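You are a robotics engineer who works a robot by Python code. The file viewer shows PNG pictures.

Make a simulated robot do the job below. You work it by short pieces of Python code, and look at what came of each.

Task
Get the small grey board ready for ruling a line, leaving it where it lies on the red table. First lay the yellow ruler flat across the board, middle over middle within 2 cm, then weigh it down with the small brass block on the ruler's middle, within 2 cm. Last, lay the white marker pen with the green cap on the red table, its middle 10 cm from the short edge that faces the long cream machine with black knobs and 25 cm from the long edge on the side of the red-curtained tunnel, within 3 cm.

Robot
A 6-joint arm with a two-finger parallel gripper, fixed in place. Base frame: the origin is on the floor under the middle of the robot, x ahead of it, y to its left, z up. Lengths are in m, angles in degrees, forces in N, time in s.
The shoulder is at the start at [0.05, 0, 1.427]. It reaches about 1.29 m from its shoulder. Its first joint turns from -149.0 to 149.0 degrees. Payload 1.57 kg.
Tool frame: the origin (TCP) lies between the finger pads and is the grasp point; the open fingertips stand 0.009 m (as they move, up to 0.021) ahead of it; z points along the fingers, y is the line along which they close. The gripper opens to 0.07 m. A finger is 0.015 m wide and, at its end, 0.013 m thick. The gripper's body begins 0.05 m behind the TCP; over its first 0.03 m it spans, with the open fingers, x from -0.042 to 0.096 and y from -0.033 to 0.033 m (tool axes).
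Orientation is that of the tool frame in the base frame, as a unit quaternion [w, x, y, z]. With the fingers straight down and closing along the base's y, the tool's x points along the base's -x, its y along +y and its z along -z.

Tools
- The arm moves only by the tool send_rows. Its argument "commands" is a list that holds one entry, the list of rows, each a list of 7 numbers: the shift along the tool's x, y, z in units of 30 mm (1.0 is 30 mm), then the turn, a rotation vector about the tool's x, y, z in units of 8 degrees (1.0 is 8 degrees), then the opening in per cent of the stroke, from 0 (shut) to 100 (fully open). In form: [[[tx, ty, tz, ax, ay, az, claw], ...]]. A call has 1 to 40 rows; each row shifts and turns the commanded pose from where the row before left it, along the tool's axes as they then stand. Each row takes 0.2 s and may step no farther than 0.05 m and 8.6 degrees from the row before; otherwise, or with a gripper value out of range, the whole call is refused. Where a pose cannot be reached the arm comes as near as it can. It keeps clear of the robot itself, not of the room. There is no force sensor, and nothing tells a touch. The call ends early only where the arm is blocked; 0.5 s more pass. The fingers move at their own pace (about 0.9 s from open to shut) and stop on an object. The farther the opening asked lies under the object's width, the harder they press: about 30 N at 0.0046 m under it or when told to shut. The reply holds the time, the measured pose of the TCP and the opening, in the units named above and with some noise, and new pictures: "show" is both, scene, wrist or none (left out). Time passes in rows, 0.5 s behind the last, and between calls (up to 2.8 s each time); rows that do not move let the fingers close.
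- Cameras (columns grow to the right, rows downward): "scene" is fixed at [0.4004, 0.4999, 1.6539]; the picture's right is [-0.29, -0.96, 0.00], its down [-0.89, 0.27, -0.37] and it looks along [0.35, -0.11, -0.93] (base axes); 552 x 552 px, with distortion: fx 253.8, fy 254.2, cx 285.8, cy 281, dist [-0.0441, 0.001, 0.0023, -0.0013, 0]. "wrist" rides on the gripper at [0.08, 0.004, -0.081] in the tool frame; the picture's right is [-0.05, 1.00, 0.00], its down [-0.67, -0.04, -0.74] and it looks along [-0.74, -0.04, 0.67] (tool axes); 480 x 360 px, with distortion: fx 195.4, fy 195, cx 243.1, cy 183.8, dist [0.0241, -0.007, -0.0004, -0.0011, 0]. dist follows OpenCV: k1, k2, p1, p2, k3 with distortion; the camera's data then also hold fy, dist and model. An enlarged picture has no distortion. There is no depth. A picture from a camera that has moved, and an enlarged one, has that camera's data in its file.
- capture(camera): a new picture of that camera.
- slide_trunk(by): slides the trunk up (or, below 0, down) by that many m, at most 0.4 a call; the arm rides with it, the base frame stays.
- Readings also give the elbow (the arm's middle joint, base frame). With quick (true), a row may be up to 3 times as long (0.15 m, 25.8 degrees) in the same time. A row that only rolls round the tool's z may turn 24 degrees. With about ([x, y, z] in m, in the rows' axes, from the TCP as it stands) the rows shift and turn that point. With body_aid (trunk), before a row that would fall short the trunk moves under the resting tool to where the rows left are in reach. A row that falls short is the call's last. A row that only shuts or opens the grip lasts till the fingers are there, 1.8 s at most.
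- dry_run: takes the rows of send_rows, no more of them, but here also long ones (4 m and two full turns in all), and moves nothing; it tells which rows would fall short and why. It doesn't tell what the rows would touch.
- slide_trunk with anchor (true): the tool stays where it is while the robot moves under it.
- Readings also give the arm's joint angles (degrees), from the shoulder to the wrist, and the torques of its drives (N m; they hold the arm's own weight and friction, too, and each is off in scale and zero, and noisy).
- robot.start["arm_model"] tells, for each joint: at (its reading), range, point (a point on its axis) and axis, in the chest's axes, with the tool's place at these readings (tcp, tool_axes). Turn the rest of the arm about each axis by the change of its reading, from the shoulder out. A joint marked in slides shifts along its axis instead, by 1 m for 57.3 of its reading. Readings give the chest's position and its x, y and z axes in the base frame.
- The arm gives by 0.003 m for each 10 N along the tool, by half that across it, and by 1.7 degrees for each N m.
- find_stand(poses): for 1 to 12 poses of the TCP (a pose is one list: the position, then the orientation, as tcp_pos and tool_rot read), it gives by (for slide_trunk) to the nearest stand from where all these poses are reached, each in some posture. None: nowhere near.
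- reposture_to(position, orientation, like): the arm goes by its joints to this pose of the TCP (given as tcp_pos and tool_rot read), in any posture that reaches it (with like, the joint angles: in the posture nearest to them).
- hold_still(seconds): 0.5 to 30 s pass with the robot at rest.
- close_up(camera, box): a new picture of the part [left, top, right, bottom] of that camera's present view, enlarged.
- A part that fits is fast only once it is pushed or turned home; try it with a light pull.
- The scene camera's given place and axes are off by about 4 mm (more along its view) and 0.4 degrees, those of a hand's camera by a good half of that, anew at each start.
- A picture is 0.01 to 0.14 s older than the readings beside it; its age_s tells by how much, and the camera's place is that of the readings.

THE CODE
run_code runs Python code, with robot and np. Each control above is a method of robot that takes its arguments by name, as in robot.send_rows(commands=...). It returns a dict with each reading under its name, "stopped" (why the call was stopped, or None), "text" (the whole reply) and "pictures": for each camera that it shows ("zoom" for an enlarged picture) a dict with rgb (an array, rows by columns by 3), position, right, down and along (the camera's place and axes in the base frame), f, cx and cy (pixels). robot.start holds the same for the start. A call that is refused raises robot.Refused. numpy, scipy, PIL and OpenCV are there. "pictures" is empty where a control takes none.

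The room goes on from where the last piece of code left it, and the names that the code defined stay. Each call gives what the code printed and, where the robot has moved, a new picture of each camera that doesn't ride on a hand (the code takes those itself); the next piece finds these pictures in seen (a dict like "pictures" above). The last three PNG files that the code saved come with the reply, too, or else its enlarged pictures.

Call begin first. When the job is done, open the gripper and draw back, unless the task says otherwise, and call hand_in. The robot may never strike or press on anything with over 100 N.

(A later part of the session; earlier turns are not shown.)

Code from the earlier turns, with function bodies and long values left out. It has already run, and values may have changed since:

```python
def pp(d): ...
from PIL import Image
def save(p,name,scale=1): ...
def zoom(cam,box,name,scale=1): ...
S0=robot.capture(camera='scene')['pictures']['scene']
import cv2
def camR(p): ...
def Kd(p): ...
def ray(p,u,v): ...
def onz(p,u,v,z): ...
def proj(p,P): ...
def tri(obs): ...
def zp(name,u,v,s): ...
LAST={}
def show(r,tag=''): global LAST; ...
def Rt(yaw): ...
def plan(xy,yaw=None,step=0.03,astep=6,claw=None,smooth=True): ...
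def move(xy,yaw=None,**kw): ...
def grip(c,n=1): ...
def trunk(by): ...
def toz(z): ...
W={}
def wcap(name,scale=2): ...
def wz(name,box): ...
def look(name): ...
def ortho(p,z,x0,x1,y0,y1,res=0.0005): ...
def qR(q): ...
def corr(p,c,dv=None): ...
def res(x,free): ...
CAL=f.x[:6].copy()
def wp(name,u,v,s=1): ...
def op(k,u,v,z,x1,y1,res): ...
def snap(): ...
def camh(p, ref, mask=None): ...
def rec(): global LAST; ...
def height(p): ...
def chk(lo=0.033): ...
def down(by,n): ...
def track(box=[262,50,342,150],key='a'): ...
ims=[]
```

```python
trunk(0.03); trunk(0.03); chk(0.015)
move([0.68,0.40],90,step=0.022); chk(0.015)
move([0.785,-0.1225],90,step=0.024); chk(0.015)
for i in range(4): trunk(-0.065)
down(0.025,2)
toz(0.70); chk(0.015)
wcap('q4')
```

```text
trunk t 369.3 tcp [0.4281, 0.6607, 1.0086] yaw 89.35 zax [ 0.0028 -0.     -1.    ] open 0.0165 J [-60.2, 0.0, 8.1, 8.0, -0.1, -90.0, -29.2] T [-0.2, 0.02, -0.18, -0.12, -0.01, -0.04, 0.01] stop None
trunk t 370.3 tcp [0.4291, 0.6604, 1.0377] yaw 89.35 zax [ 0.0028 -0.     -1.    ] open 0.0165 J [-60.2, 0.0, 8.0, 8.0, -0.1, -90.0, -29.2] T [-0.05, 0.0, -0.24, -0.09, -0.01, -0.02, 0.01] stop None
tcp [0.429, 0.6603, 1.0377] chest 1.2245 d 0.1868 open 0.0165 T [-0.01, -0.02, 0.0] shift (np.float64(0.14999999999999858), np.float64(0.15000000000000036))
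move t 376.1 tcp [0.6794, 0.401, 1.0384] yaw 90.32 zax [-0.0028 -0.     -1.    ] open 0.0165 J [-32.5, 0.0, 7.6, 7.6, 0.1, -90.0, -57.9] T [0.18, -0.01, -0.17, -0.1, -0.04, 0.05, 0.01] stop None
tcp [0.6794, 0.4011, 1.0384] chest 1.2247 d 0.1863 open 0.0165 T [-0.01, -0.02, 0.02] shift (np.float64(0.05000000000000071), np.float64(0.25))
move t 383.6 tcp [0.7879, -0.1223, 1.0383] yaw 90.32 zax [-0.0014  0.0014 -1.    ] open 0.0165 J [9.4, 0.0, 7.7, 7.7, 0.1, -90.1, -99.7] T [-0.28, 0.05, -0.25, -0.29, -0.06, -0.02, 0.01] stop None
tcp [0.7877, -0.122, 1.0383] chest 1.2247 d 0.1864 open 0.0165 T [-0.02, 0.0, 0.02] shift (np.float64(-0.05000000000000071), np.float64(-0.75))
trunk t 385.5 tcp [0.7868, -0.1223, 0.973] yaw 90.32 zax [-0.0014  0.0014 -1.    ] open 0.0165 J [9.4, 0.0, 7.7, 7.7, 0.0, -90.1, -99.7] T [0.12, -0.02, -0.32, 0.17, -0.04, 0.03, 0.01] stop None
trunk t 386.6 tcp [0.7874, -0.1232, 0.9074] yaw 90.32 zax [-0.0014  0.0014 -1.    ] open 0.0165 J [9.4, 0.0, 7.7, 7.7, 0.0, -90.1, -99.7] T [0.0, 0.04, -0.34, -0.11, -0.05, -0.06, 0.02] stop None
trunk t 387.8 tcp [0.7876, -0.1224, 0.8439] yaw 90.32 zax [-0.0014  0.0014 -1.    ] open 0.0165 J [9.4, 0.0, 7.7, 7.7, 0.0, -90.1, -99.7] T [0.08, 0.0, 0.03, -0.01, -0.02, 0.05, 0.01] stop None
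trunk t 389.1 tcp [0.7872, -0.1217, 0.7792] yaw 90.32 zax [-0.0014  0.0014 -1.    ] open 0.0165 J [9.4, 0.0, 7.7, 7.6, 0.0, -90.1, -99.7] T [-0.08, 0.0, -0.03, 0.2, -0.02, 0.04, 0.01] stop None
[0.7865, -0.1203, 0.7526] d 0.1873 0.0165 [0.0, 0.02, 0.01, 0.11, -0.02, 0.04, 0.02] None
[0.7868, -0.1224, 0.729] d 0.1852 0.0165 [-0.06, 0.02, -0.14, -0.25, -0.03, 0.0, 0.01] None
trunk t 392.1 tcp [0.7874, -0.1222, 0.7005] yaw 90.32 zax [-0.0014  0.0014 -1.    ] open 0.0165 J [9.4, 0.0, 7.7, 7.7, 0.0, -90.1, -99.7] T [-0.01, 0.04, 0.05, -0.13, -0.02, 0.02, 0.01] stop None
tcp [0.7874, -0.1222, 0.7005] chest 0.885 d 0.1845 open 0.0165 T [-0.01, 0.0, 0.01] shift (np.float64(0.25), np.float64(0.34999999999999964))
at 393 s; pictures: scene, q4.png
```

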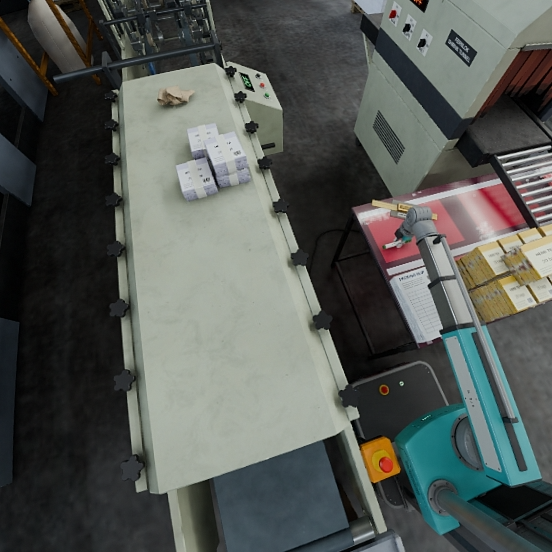

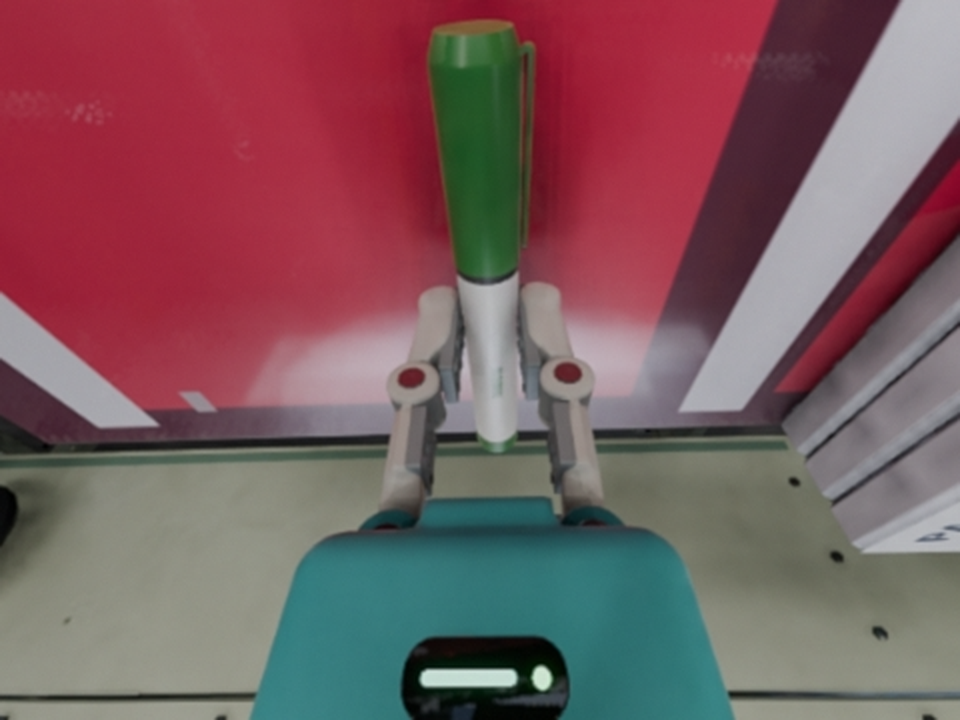

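```python
toz(0.690); rec()
for i in range(6):
    robot.slide_trunk(by=-0.0017); rec()
    T=LAST['joint torques']; print(T)
    if abs(T[5]+0.01)>0.07 or abs(T[2])>0.7 or abs(T[4]+0.02)>0.08 or LAST['tcp_pos'][2]<0.6825: break
wcap('q5')
zoom('scene',[370,205,442,277],'z6',1.6)
```

```text
trunk t 393.3 tcp [0.7865, -0.1219, 0.6879] yaw 90.32 zax [-0.0014  0.0014 -1.    ] open 0.0165 J [9.4, 0.0, 7.7, 7.7, 0.0, -90.1, -99.7] T [0.04, 0.02, 0.1, 0.29, -0.01, 0.0, 0.01] stop None
tcp [0.7864, -0.1219, 0.6884] chest 0.876 d 0.1876 open 0.0165 T [-0.03, 0.0, 0.0] shift (np.float64(0.05000000000000071), np.float64(0.05000000000000071))
tcp [0.7868, -0.1218, 0.688] chest 0.8739 d 0.1859 open 0.0165 T [-0.02, 0.0, 0.0] shift (np.float64(0.05000000000000071), np.float64(0.15000000000000036))
[-0.07, 0.05, -0.05, 0.05, -0.02, 0.0, 0.0]
tcp [0.7864, -0.1218, 0.6857] chest 0.8714 d 0.1857 open 0.0165 T [-0.02, 0.0, 0.01] shift (np.float64(-0.05000000000000071), np.float64(0.05000000000000071))
[-0.05, -0.04, 0.0, 0.03, -0.02, 0.0, 0.01]
tcp [0.7868, -0.1215, 0.6844] chest 0.8714 d 0.1870 open 0.0165 T [-0.02, 0.0, 0.02] shift (np.float64(-0.05000000000000071), np.float64(-0.05000000000000071))
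[0.03, 0.0, -0.01, 0.11, -0.02, 0.0, 0.02]
tcp [0.7877, -0.1223, 0.6834] chest 0.867 d 0.1836 open 0.0165 T [-0.01, -0.31, 0.0] shift (np.float64(0.25), np.float64(-0.25))
[0.11, 0.01, -1.22, -1.25, -0.01, -0.31, 0.0]
at 398 s; pictures: scene, q5.png, z6.png
```

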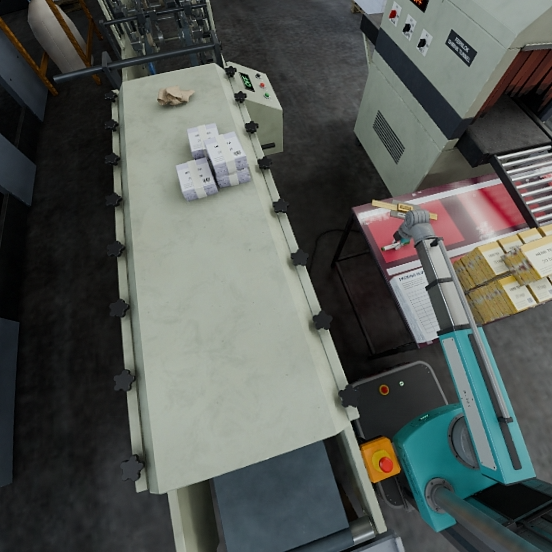

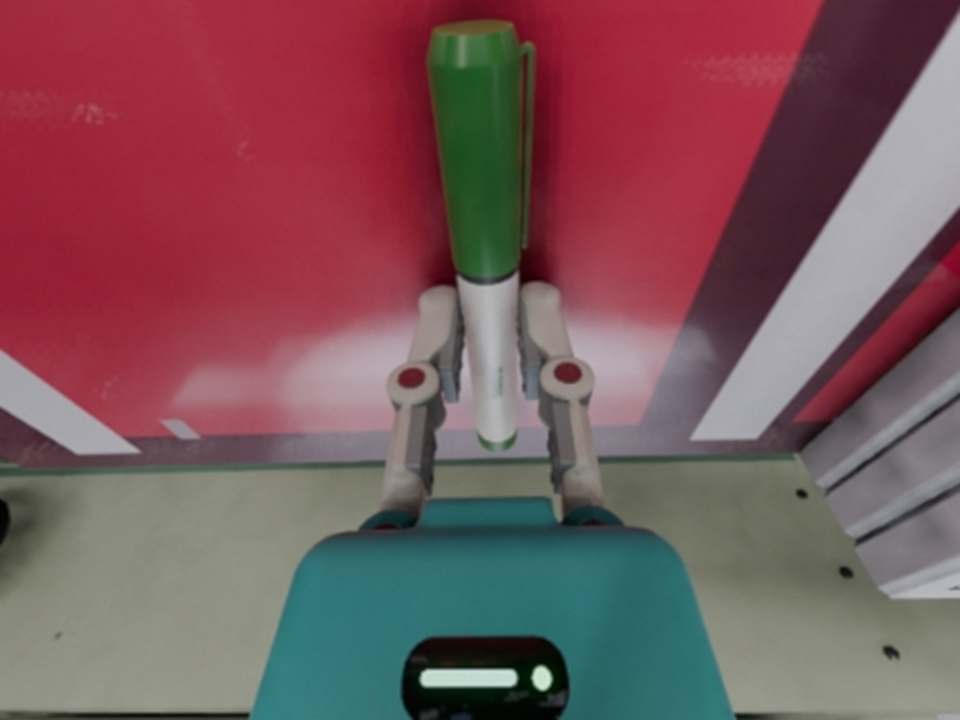

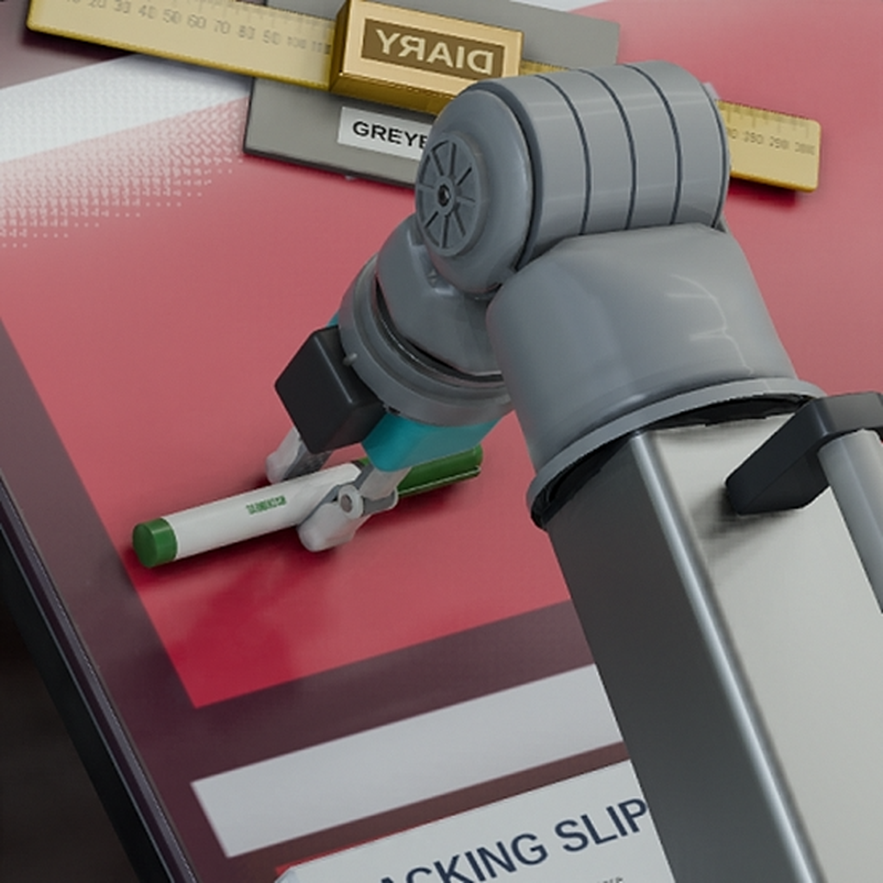

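```python
grip(33,3); grip(70,2)
trunk(0.03); grip(100,1)
toz(0.88)
move([0.78,-0.17],90); look('h1')
move([0.76,-0.12],0); look('h2')
show(robot.hold_still(seconds=5)); look('h3')
ims=[]
for k in ['h1','h2','h3']:
    im=ortho(corr(W[k],CAL),0.6725,0.70,0.88,-0.22,0.0,0.0005).copy()
    cv2.drawMarker(im,(int((0.1188)/0.0005),int((0.88-0.7866)/0.0005)),(0,0,255),cv2.MARKER_CROSS,30,1); ims.append(im)
Image.fromarray(np.hstack(ims)).save('o.png')
```

```text
grip t 399.1 tcp [0.7877, -0.1216, 0.6824] yaw 90.32 zax [ 0.0014 -0.0014 -1.    ] open 0.0232 J [9.4, 0.0, 7.6, 7.6, 0.0, -89.9, -99.7] T [0.0, -0.03, 0.1, 0.13, -0.02, 0.01, 0.01] stop None
grip t 400.1 tcp [0.7877, -0.1216, 0.6824] yaw 90.32 zax [ 0.0014 -0.0014 -1.    ] open 0.0494 J [9.4, 0.0, 7.6, 7.6, 0.0, -89.9, -99.7] T [-0.08, 0.0, -0.02, 0.07, -0.02, -0.01, 0.01] stop None
trunk t 400.9 tcp [0.7876, -0.1226, 0.7115] yaw 90.32 zax [ 0.0014 -0.0014 -1.    ] open 0.0494 J [9.4, 0.0, 7.7, 7.6, 0.0, -89.9, -99.7] T [0.0, 0.04, 0.41, 0.27, -0.03, 0.02, 0.01] stop None
grip t 401.7 tcp [0.7884, -0.122, 0.7124] yaw 90.32 zax [-0.0014 -0.0014 -1.    ] open 0.0702 J [9.4, 0.0, 7.7, 7.6, 0.0, -89.9, -99.7] T [0.0, 0.03, 0.0, 0.1, -0.04, 0.01, 0.01] stop None
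trunk t 404.2 tcp [0.7872, -0.1209, 0.8809] yaw 90.32 zax [-0.0014 -0.0014 -1.    ] open 0.0702 J [9.4, 0.0, 7.7, 7.6, 0.0, -89.9, -99.7] T [0.22, 0.02, -0.3, 0.17, -0.02, 0.01, 0.01] stop None
move t 405.3 tcp [0.7822, -0.1699, 0.8801] yaw 90.32 zax [ 0.0014 -0.0014 -1.    ] open 0.0702 J [13.0, 0.0, 7.8, 7.8, 0.0, -89.9, -103.3] T [-0.49, 0.01, -0.19, -0.17, -0.12, 0.04, 0.04] stop None
h1 t 405.8 tcp [0.7821, -0.1697, 0.8801] yaw 90.32 zax [ 0.0014 -0.0014 -1.    ] open 0.0702 J [13.0, 0.0, 7.8, 7.8, 0.0, -89.9, -103.3] T [-0.24, 0.03, -0.12, 0.37, -0.02, 0.02, 0.02] stop None
move t 410.6 tcp [0.7612, -0.1193, 0.8801] yaw 0.34 zax [-0.002 -0.    -1.   ] open 0.0702 J [9.6, 0.0, 6.9, 6.9, 0.0, -89.9, -9.8] T [-0.31, 0.01, 0.24, 0.33, -0.02, -0.04, 0.04] stop None
h2 t 411.1 tcp [0.7612, -0.1193, 0.8801] yaw 0.34 zax [-0.002 -0.    -1.   ] open 0.0702 J [9.6, 0.0, 6.9, 6.9, 0.0, -90.0, -9.9] T [0.05, 0.0, 0.2, -0.15, 0.0, 0.0, 0.01] stop None
 t 416.1 tcp [0.7612, -0.1193, 0.8801] yaw 0.34 zax [-0.002 -0.    -1.   ] open 0.0702 J [9.6, 0.0, 6.9, 6.9, 0.0, -90.0, -9.9] T [-0.05, 0.01, 0.27, -0.14, 0.0, -0.01, 0.02] stop None
h3 t 416.6 tcp [0.7612, -0.1193, 0.8801] yaw 0.34 zax [-0.002 -0.    -1.   ] open 0.0702 J [9.6, 0.0, 6.9, 6.9, 0.0, -90.0, -9.9] T [0.14, -0.03, 0.22, 0.07, -0.01, 0.0, 0.01] stop None
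at 417 s; pictures: scene, o.png
```

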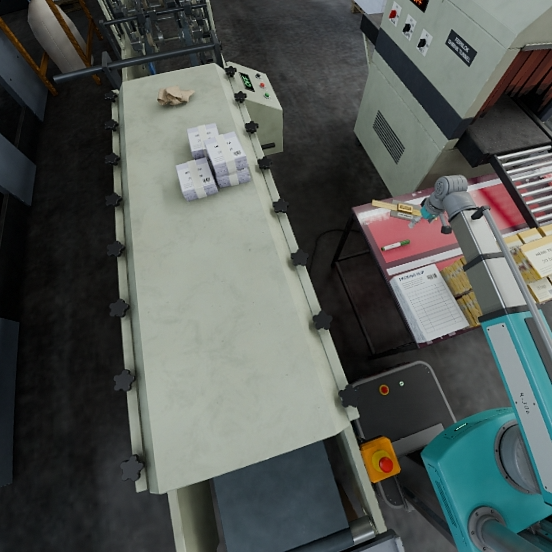

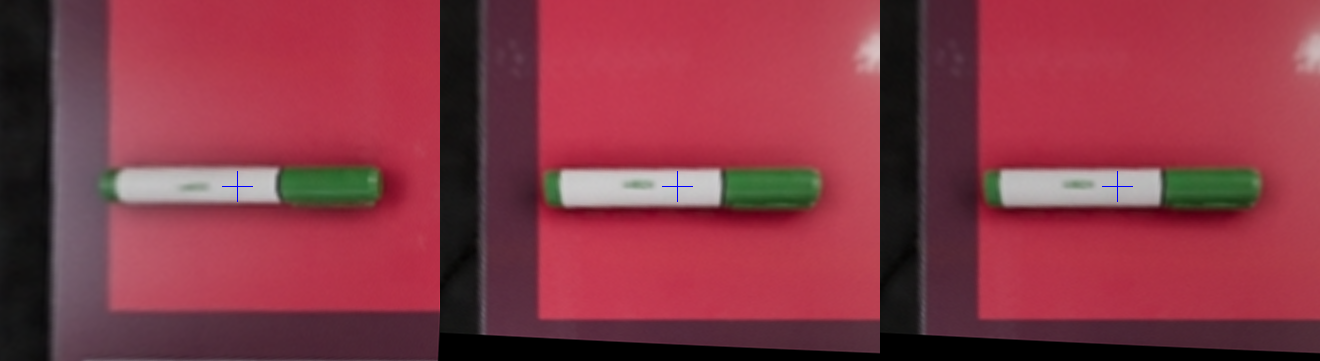

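```python
move([0.80,-0.18],0); look('h4')
toz(1.2416)
move([0.6567,0.0054],0)
show(robot.hold_still(seconds=1))
S1=robot.capture(camera='scene')['pictures']['scene']
d=np.abs(cv2.GaussianBlur(S1['rgb'],(0,0),1).astype(int)-cv2.GaussianBlur(S0['rgb'],(0,0),1).astype(int)).max(2)
Image.fromarray(np.hstack([S1['rgb'],np.repeat(np.clip(d*4,0,255).astype(np.uint8)[...,None],3,2)])).save('diff.png')
zoom('scene',[340,150,552,362],'z7',1.6)
Image.fromarray(ortho(corr(W['h4'],CAL),0.670,0.82,1.08,-0.42,-0.09,0.0004)).save('o.png')
```

```text
move t 417.9 tcp [0.8025, -0.1798, 0.8799] yaw 0.34 zax [-0.002  0.002 -1.   ] open 0.0702 J [13.5, 0.0, 8.4, 8.4, 0.1, -90.0, -13.8] T [-0.4, 0.02, -0.11, -0.06, -0.09, 0.09, 0.05] stop None
h4 t 418.4 tcp [0.8025, -0.1795, 0.8799] yaw 0.34 zax [-0.002 -0.    -1.   ] open 0.0702 J [13.4, 0.0, 8.4, 8.4, 0.0, -89.9, -13.7] T [-0.2, 0.01, -0.18, -0.1, 0.0, -0.02, 0.01] stop None
trunk t 422.8 tcp [0.8016, -0.1796, 1.2414] yaw 0.34 zax [-0.002 -0.    -1.   ] open 0.0702 J [13.4, 0.0, 8.4, 8.4, 0.0, -90.0, -13.7] T [-0.13, 0.0, 0.07, -0.22, -0.01, -0.03, 0.02] stop None
move t 425.6 tcp [0.6584, 0.0064, 1.2412] yaw 0.34 zax [ 0.  0. -1.] open 0.0702 J [-0.5, 0.0, 3.7, 3.7, 0.0, -89.9, 0.2] T [-0.62, 0.02, -0.27, -0.17, 0.12, -0.1, 0.04] stop None
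 t 426.6 tcp [0.6583, 0.0065, 1.2412] yaw 0.34 zax [-0.002 -0.    -1.   ] open 0.0702 J [-0.5, 0.0, 3.7, 3.7, 0.0, -89.9, 0.2] T [0.05, 0.03, 0.26, -0.07, 0.0, -0.02, 0.01] stop None
at 427 s; pictures: scene, diff.png, z7.png, o.png
```

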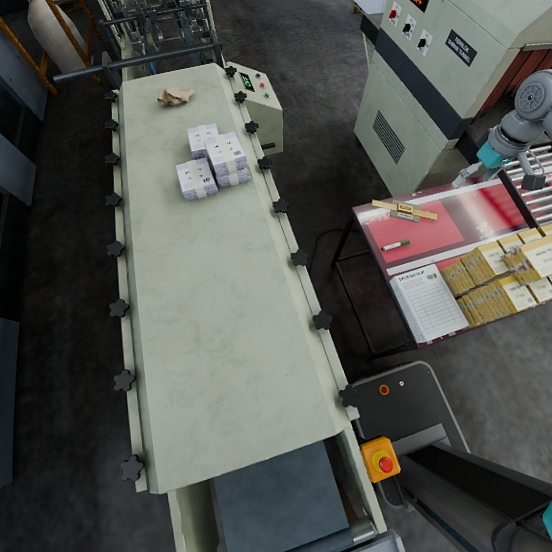

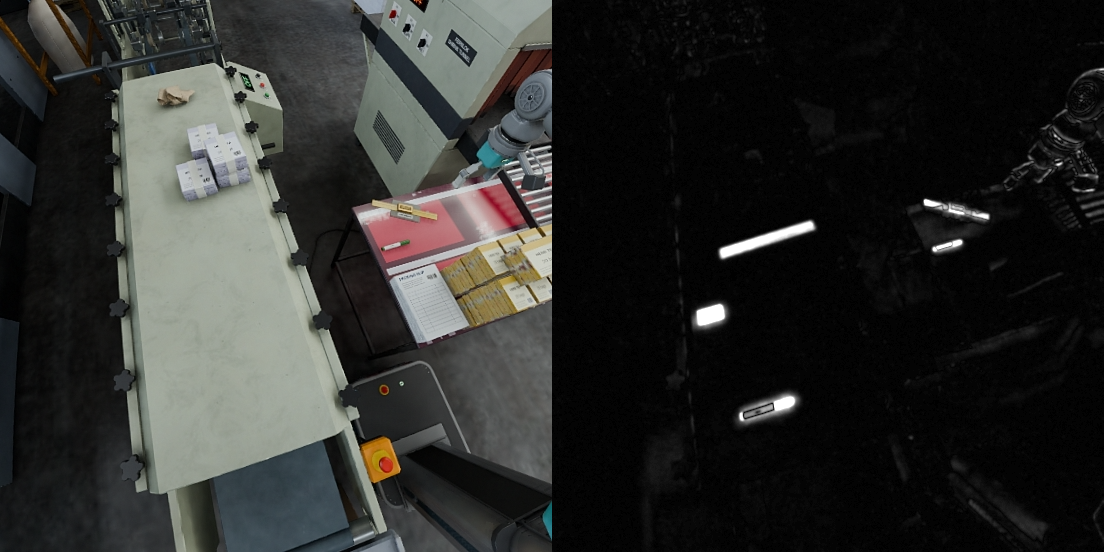

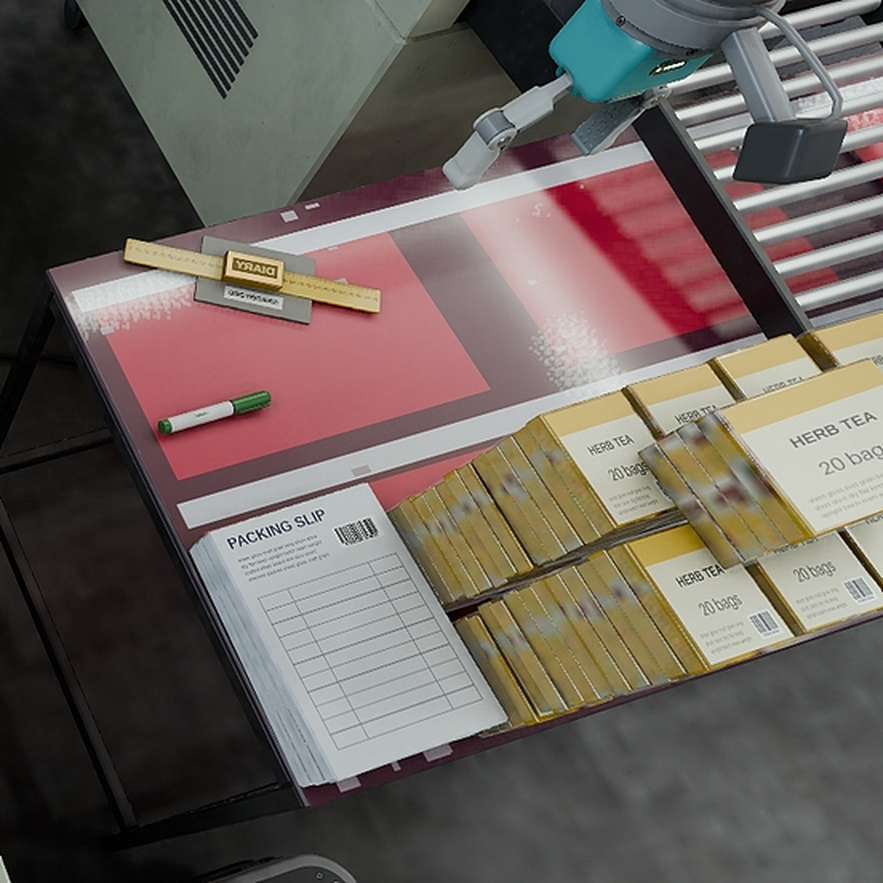

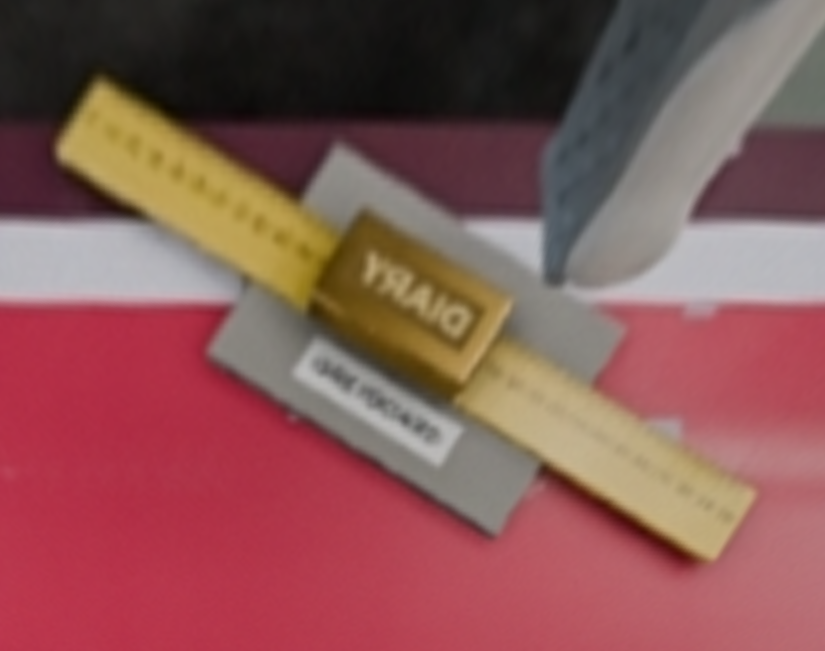

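Request:
hand_in()

```text
Handed in.
```

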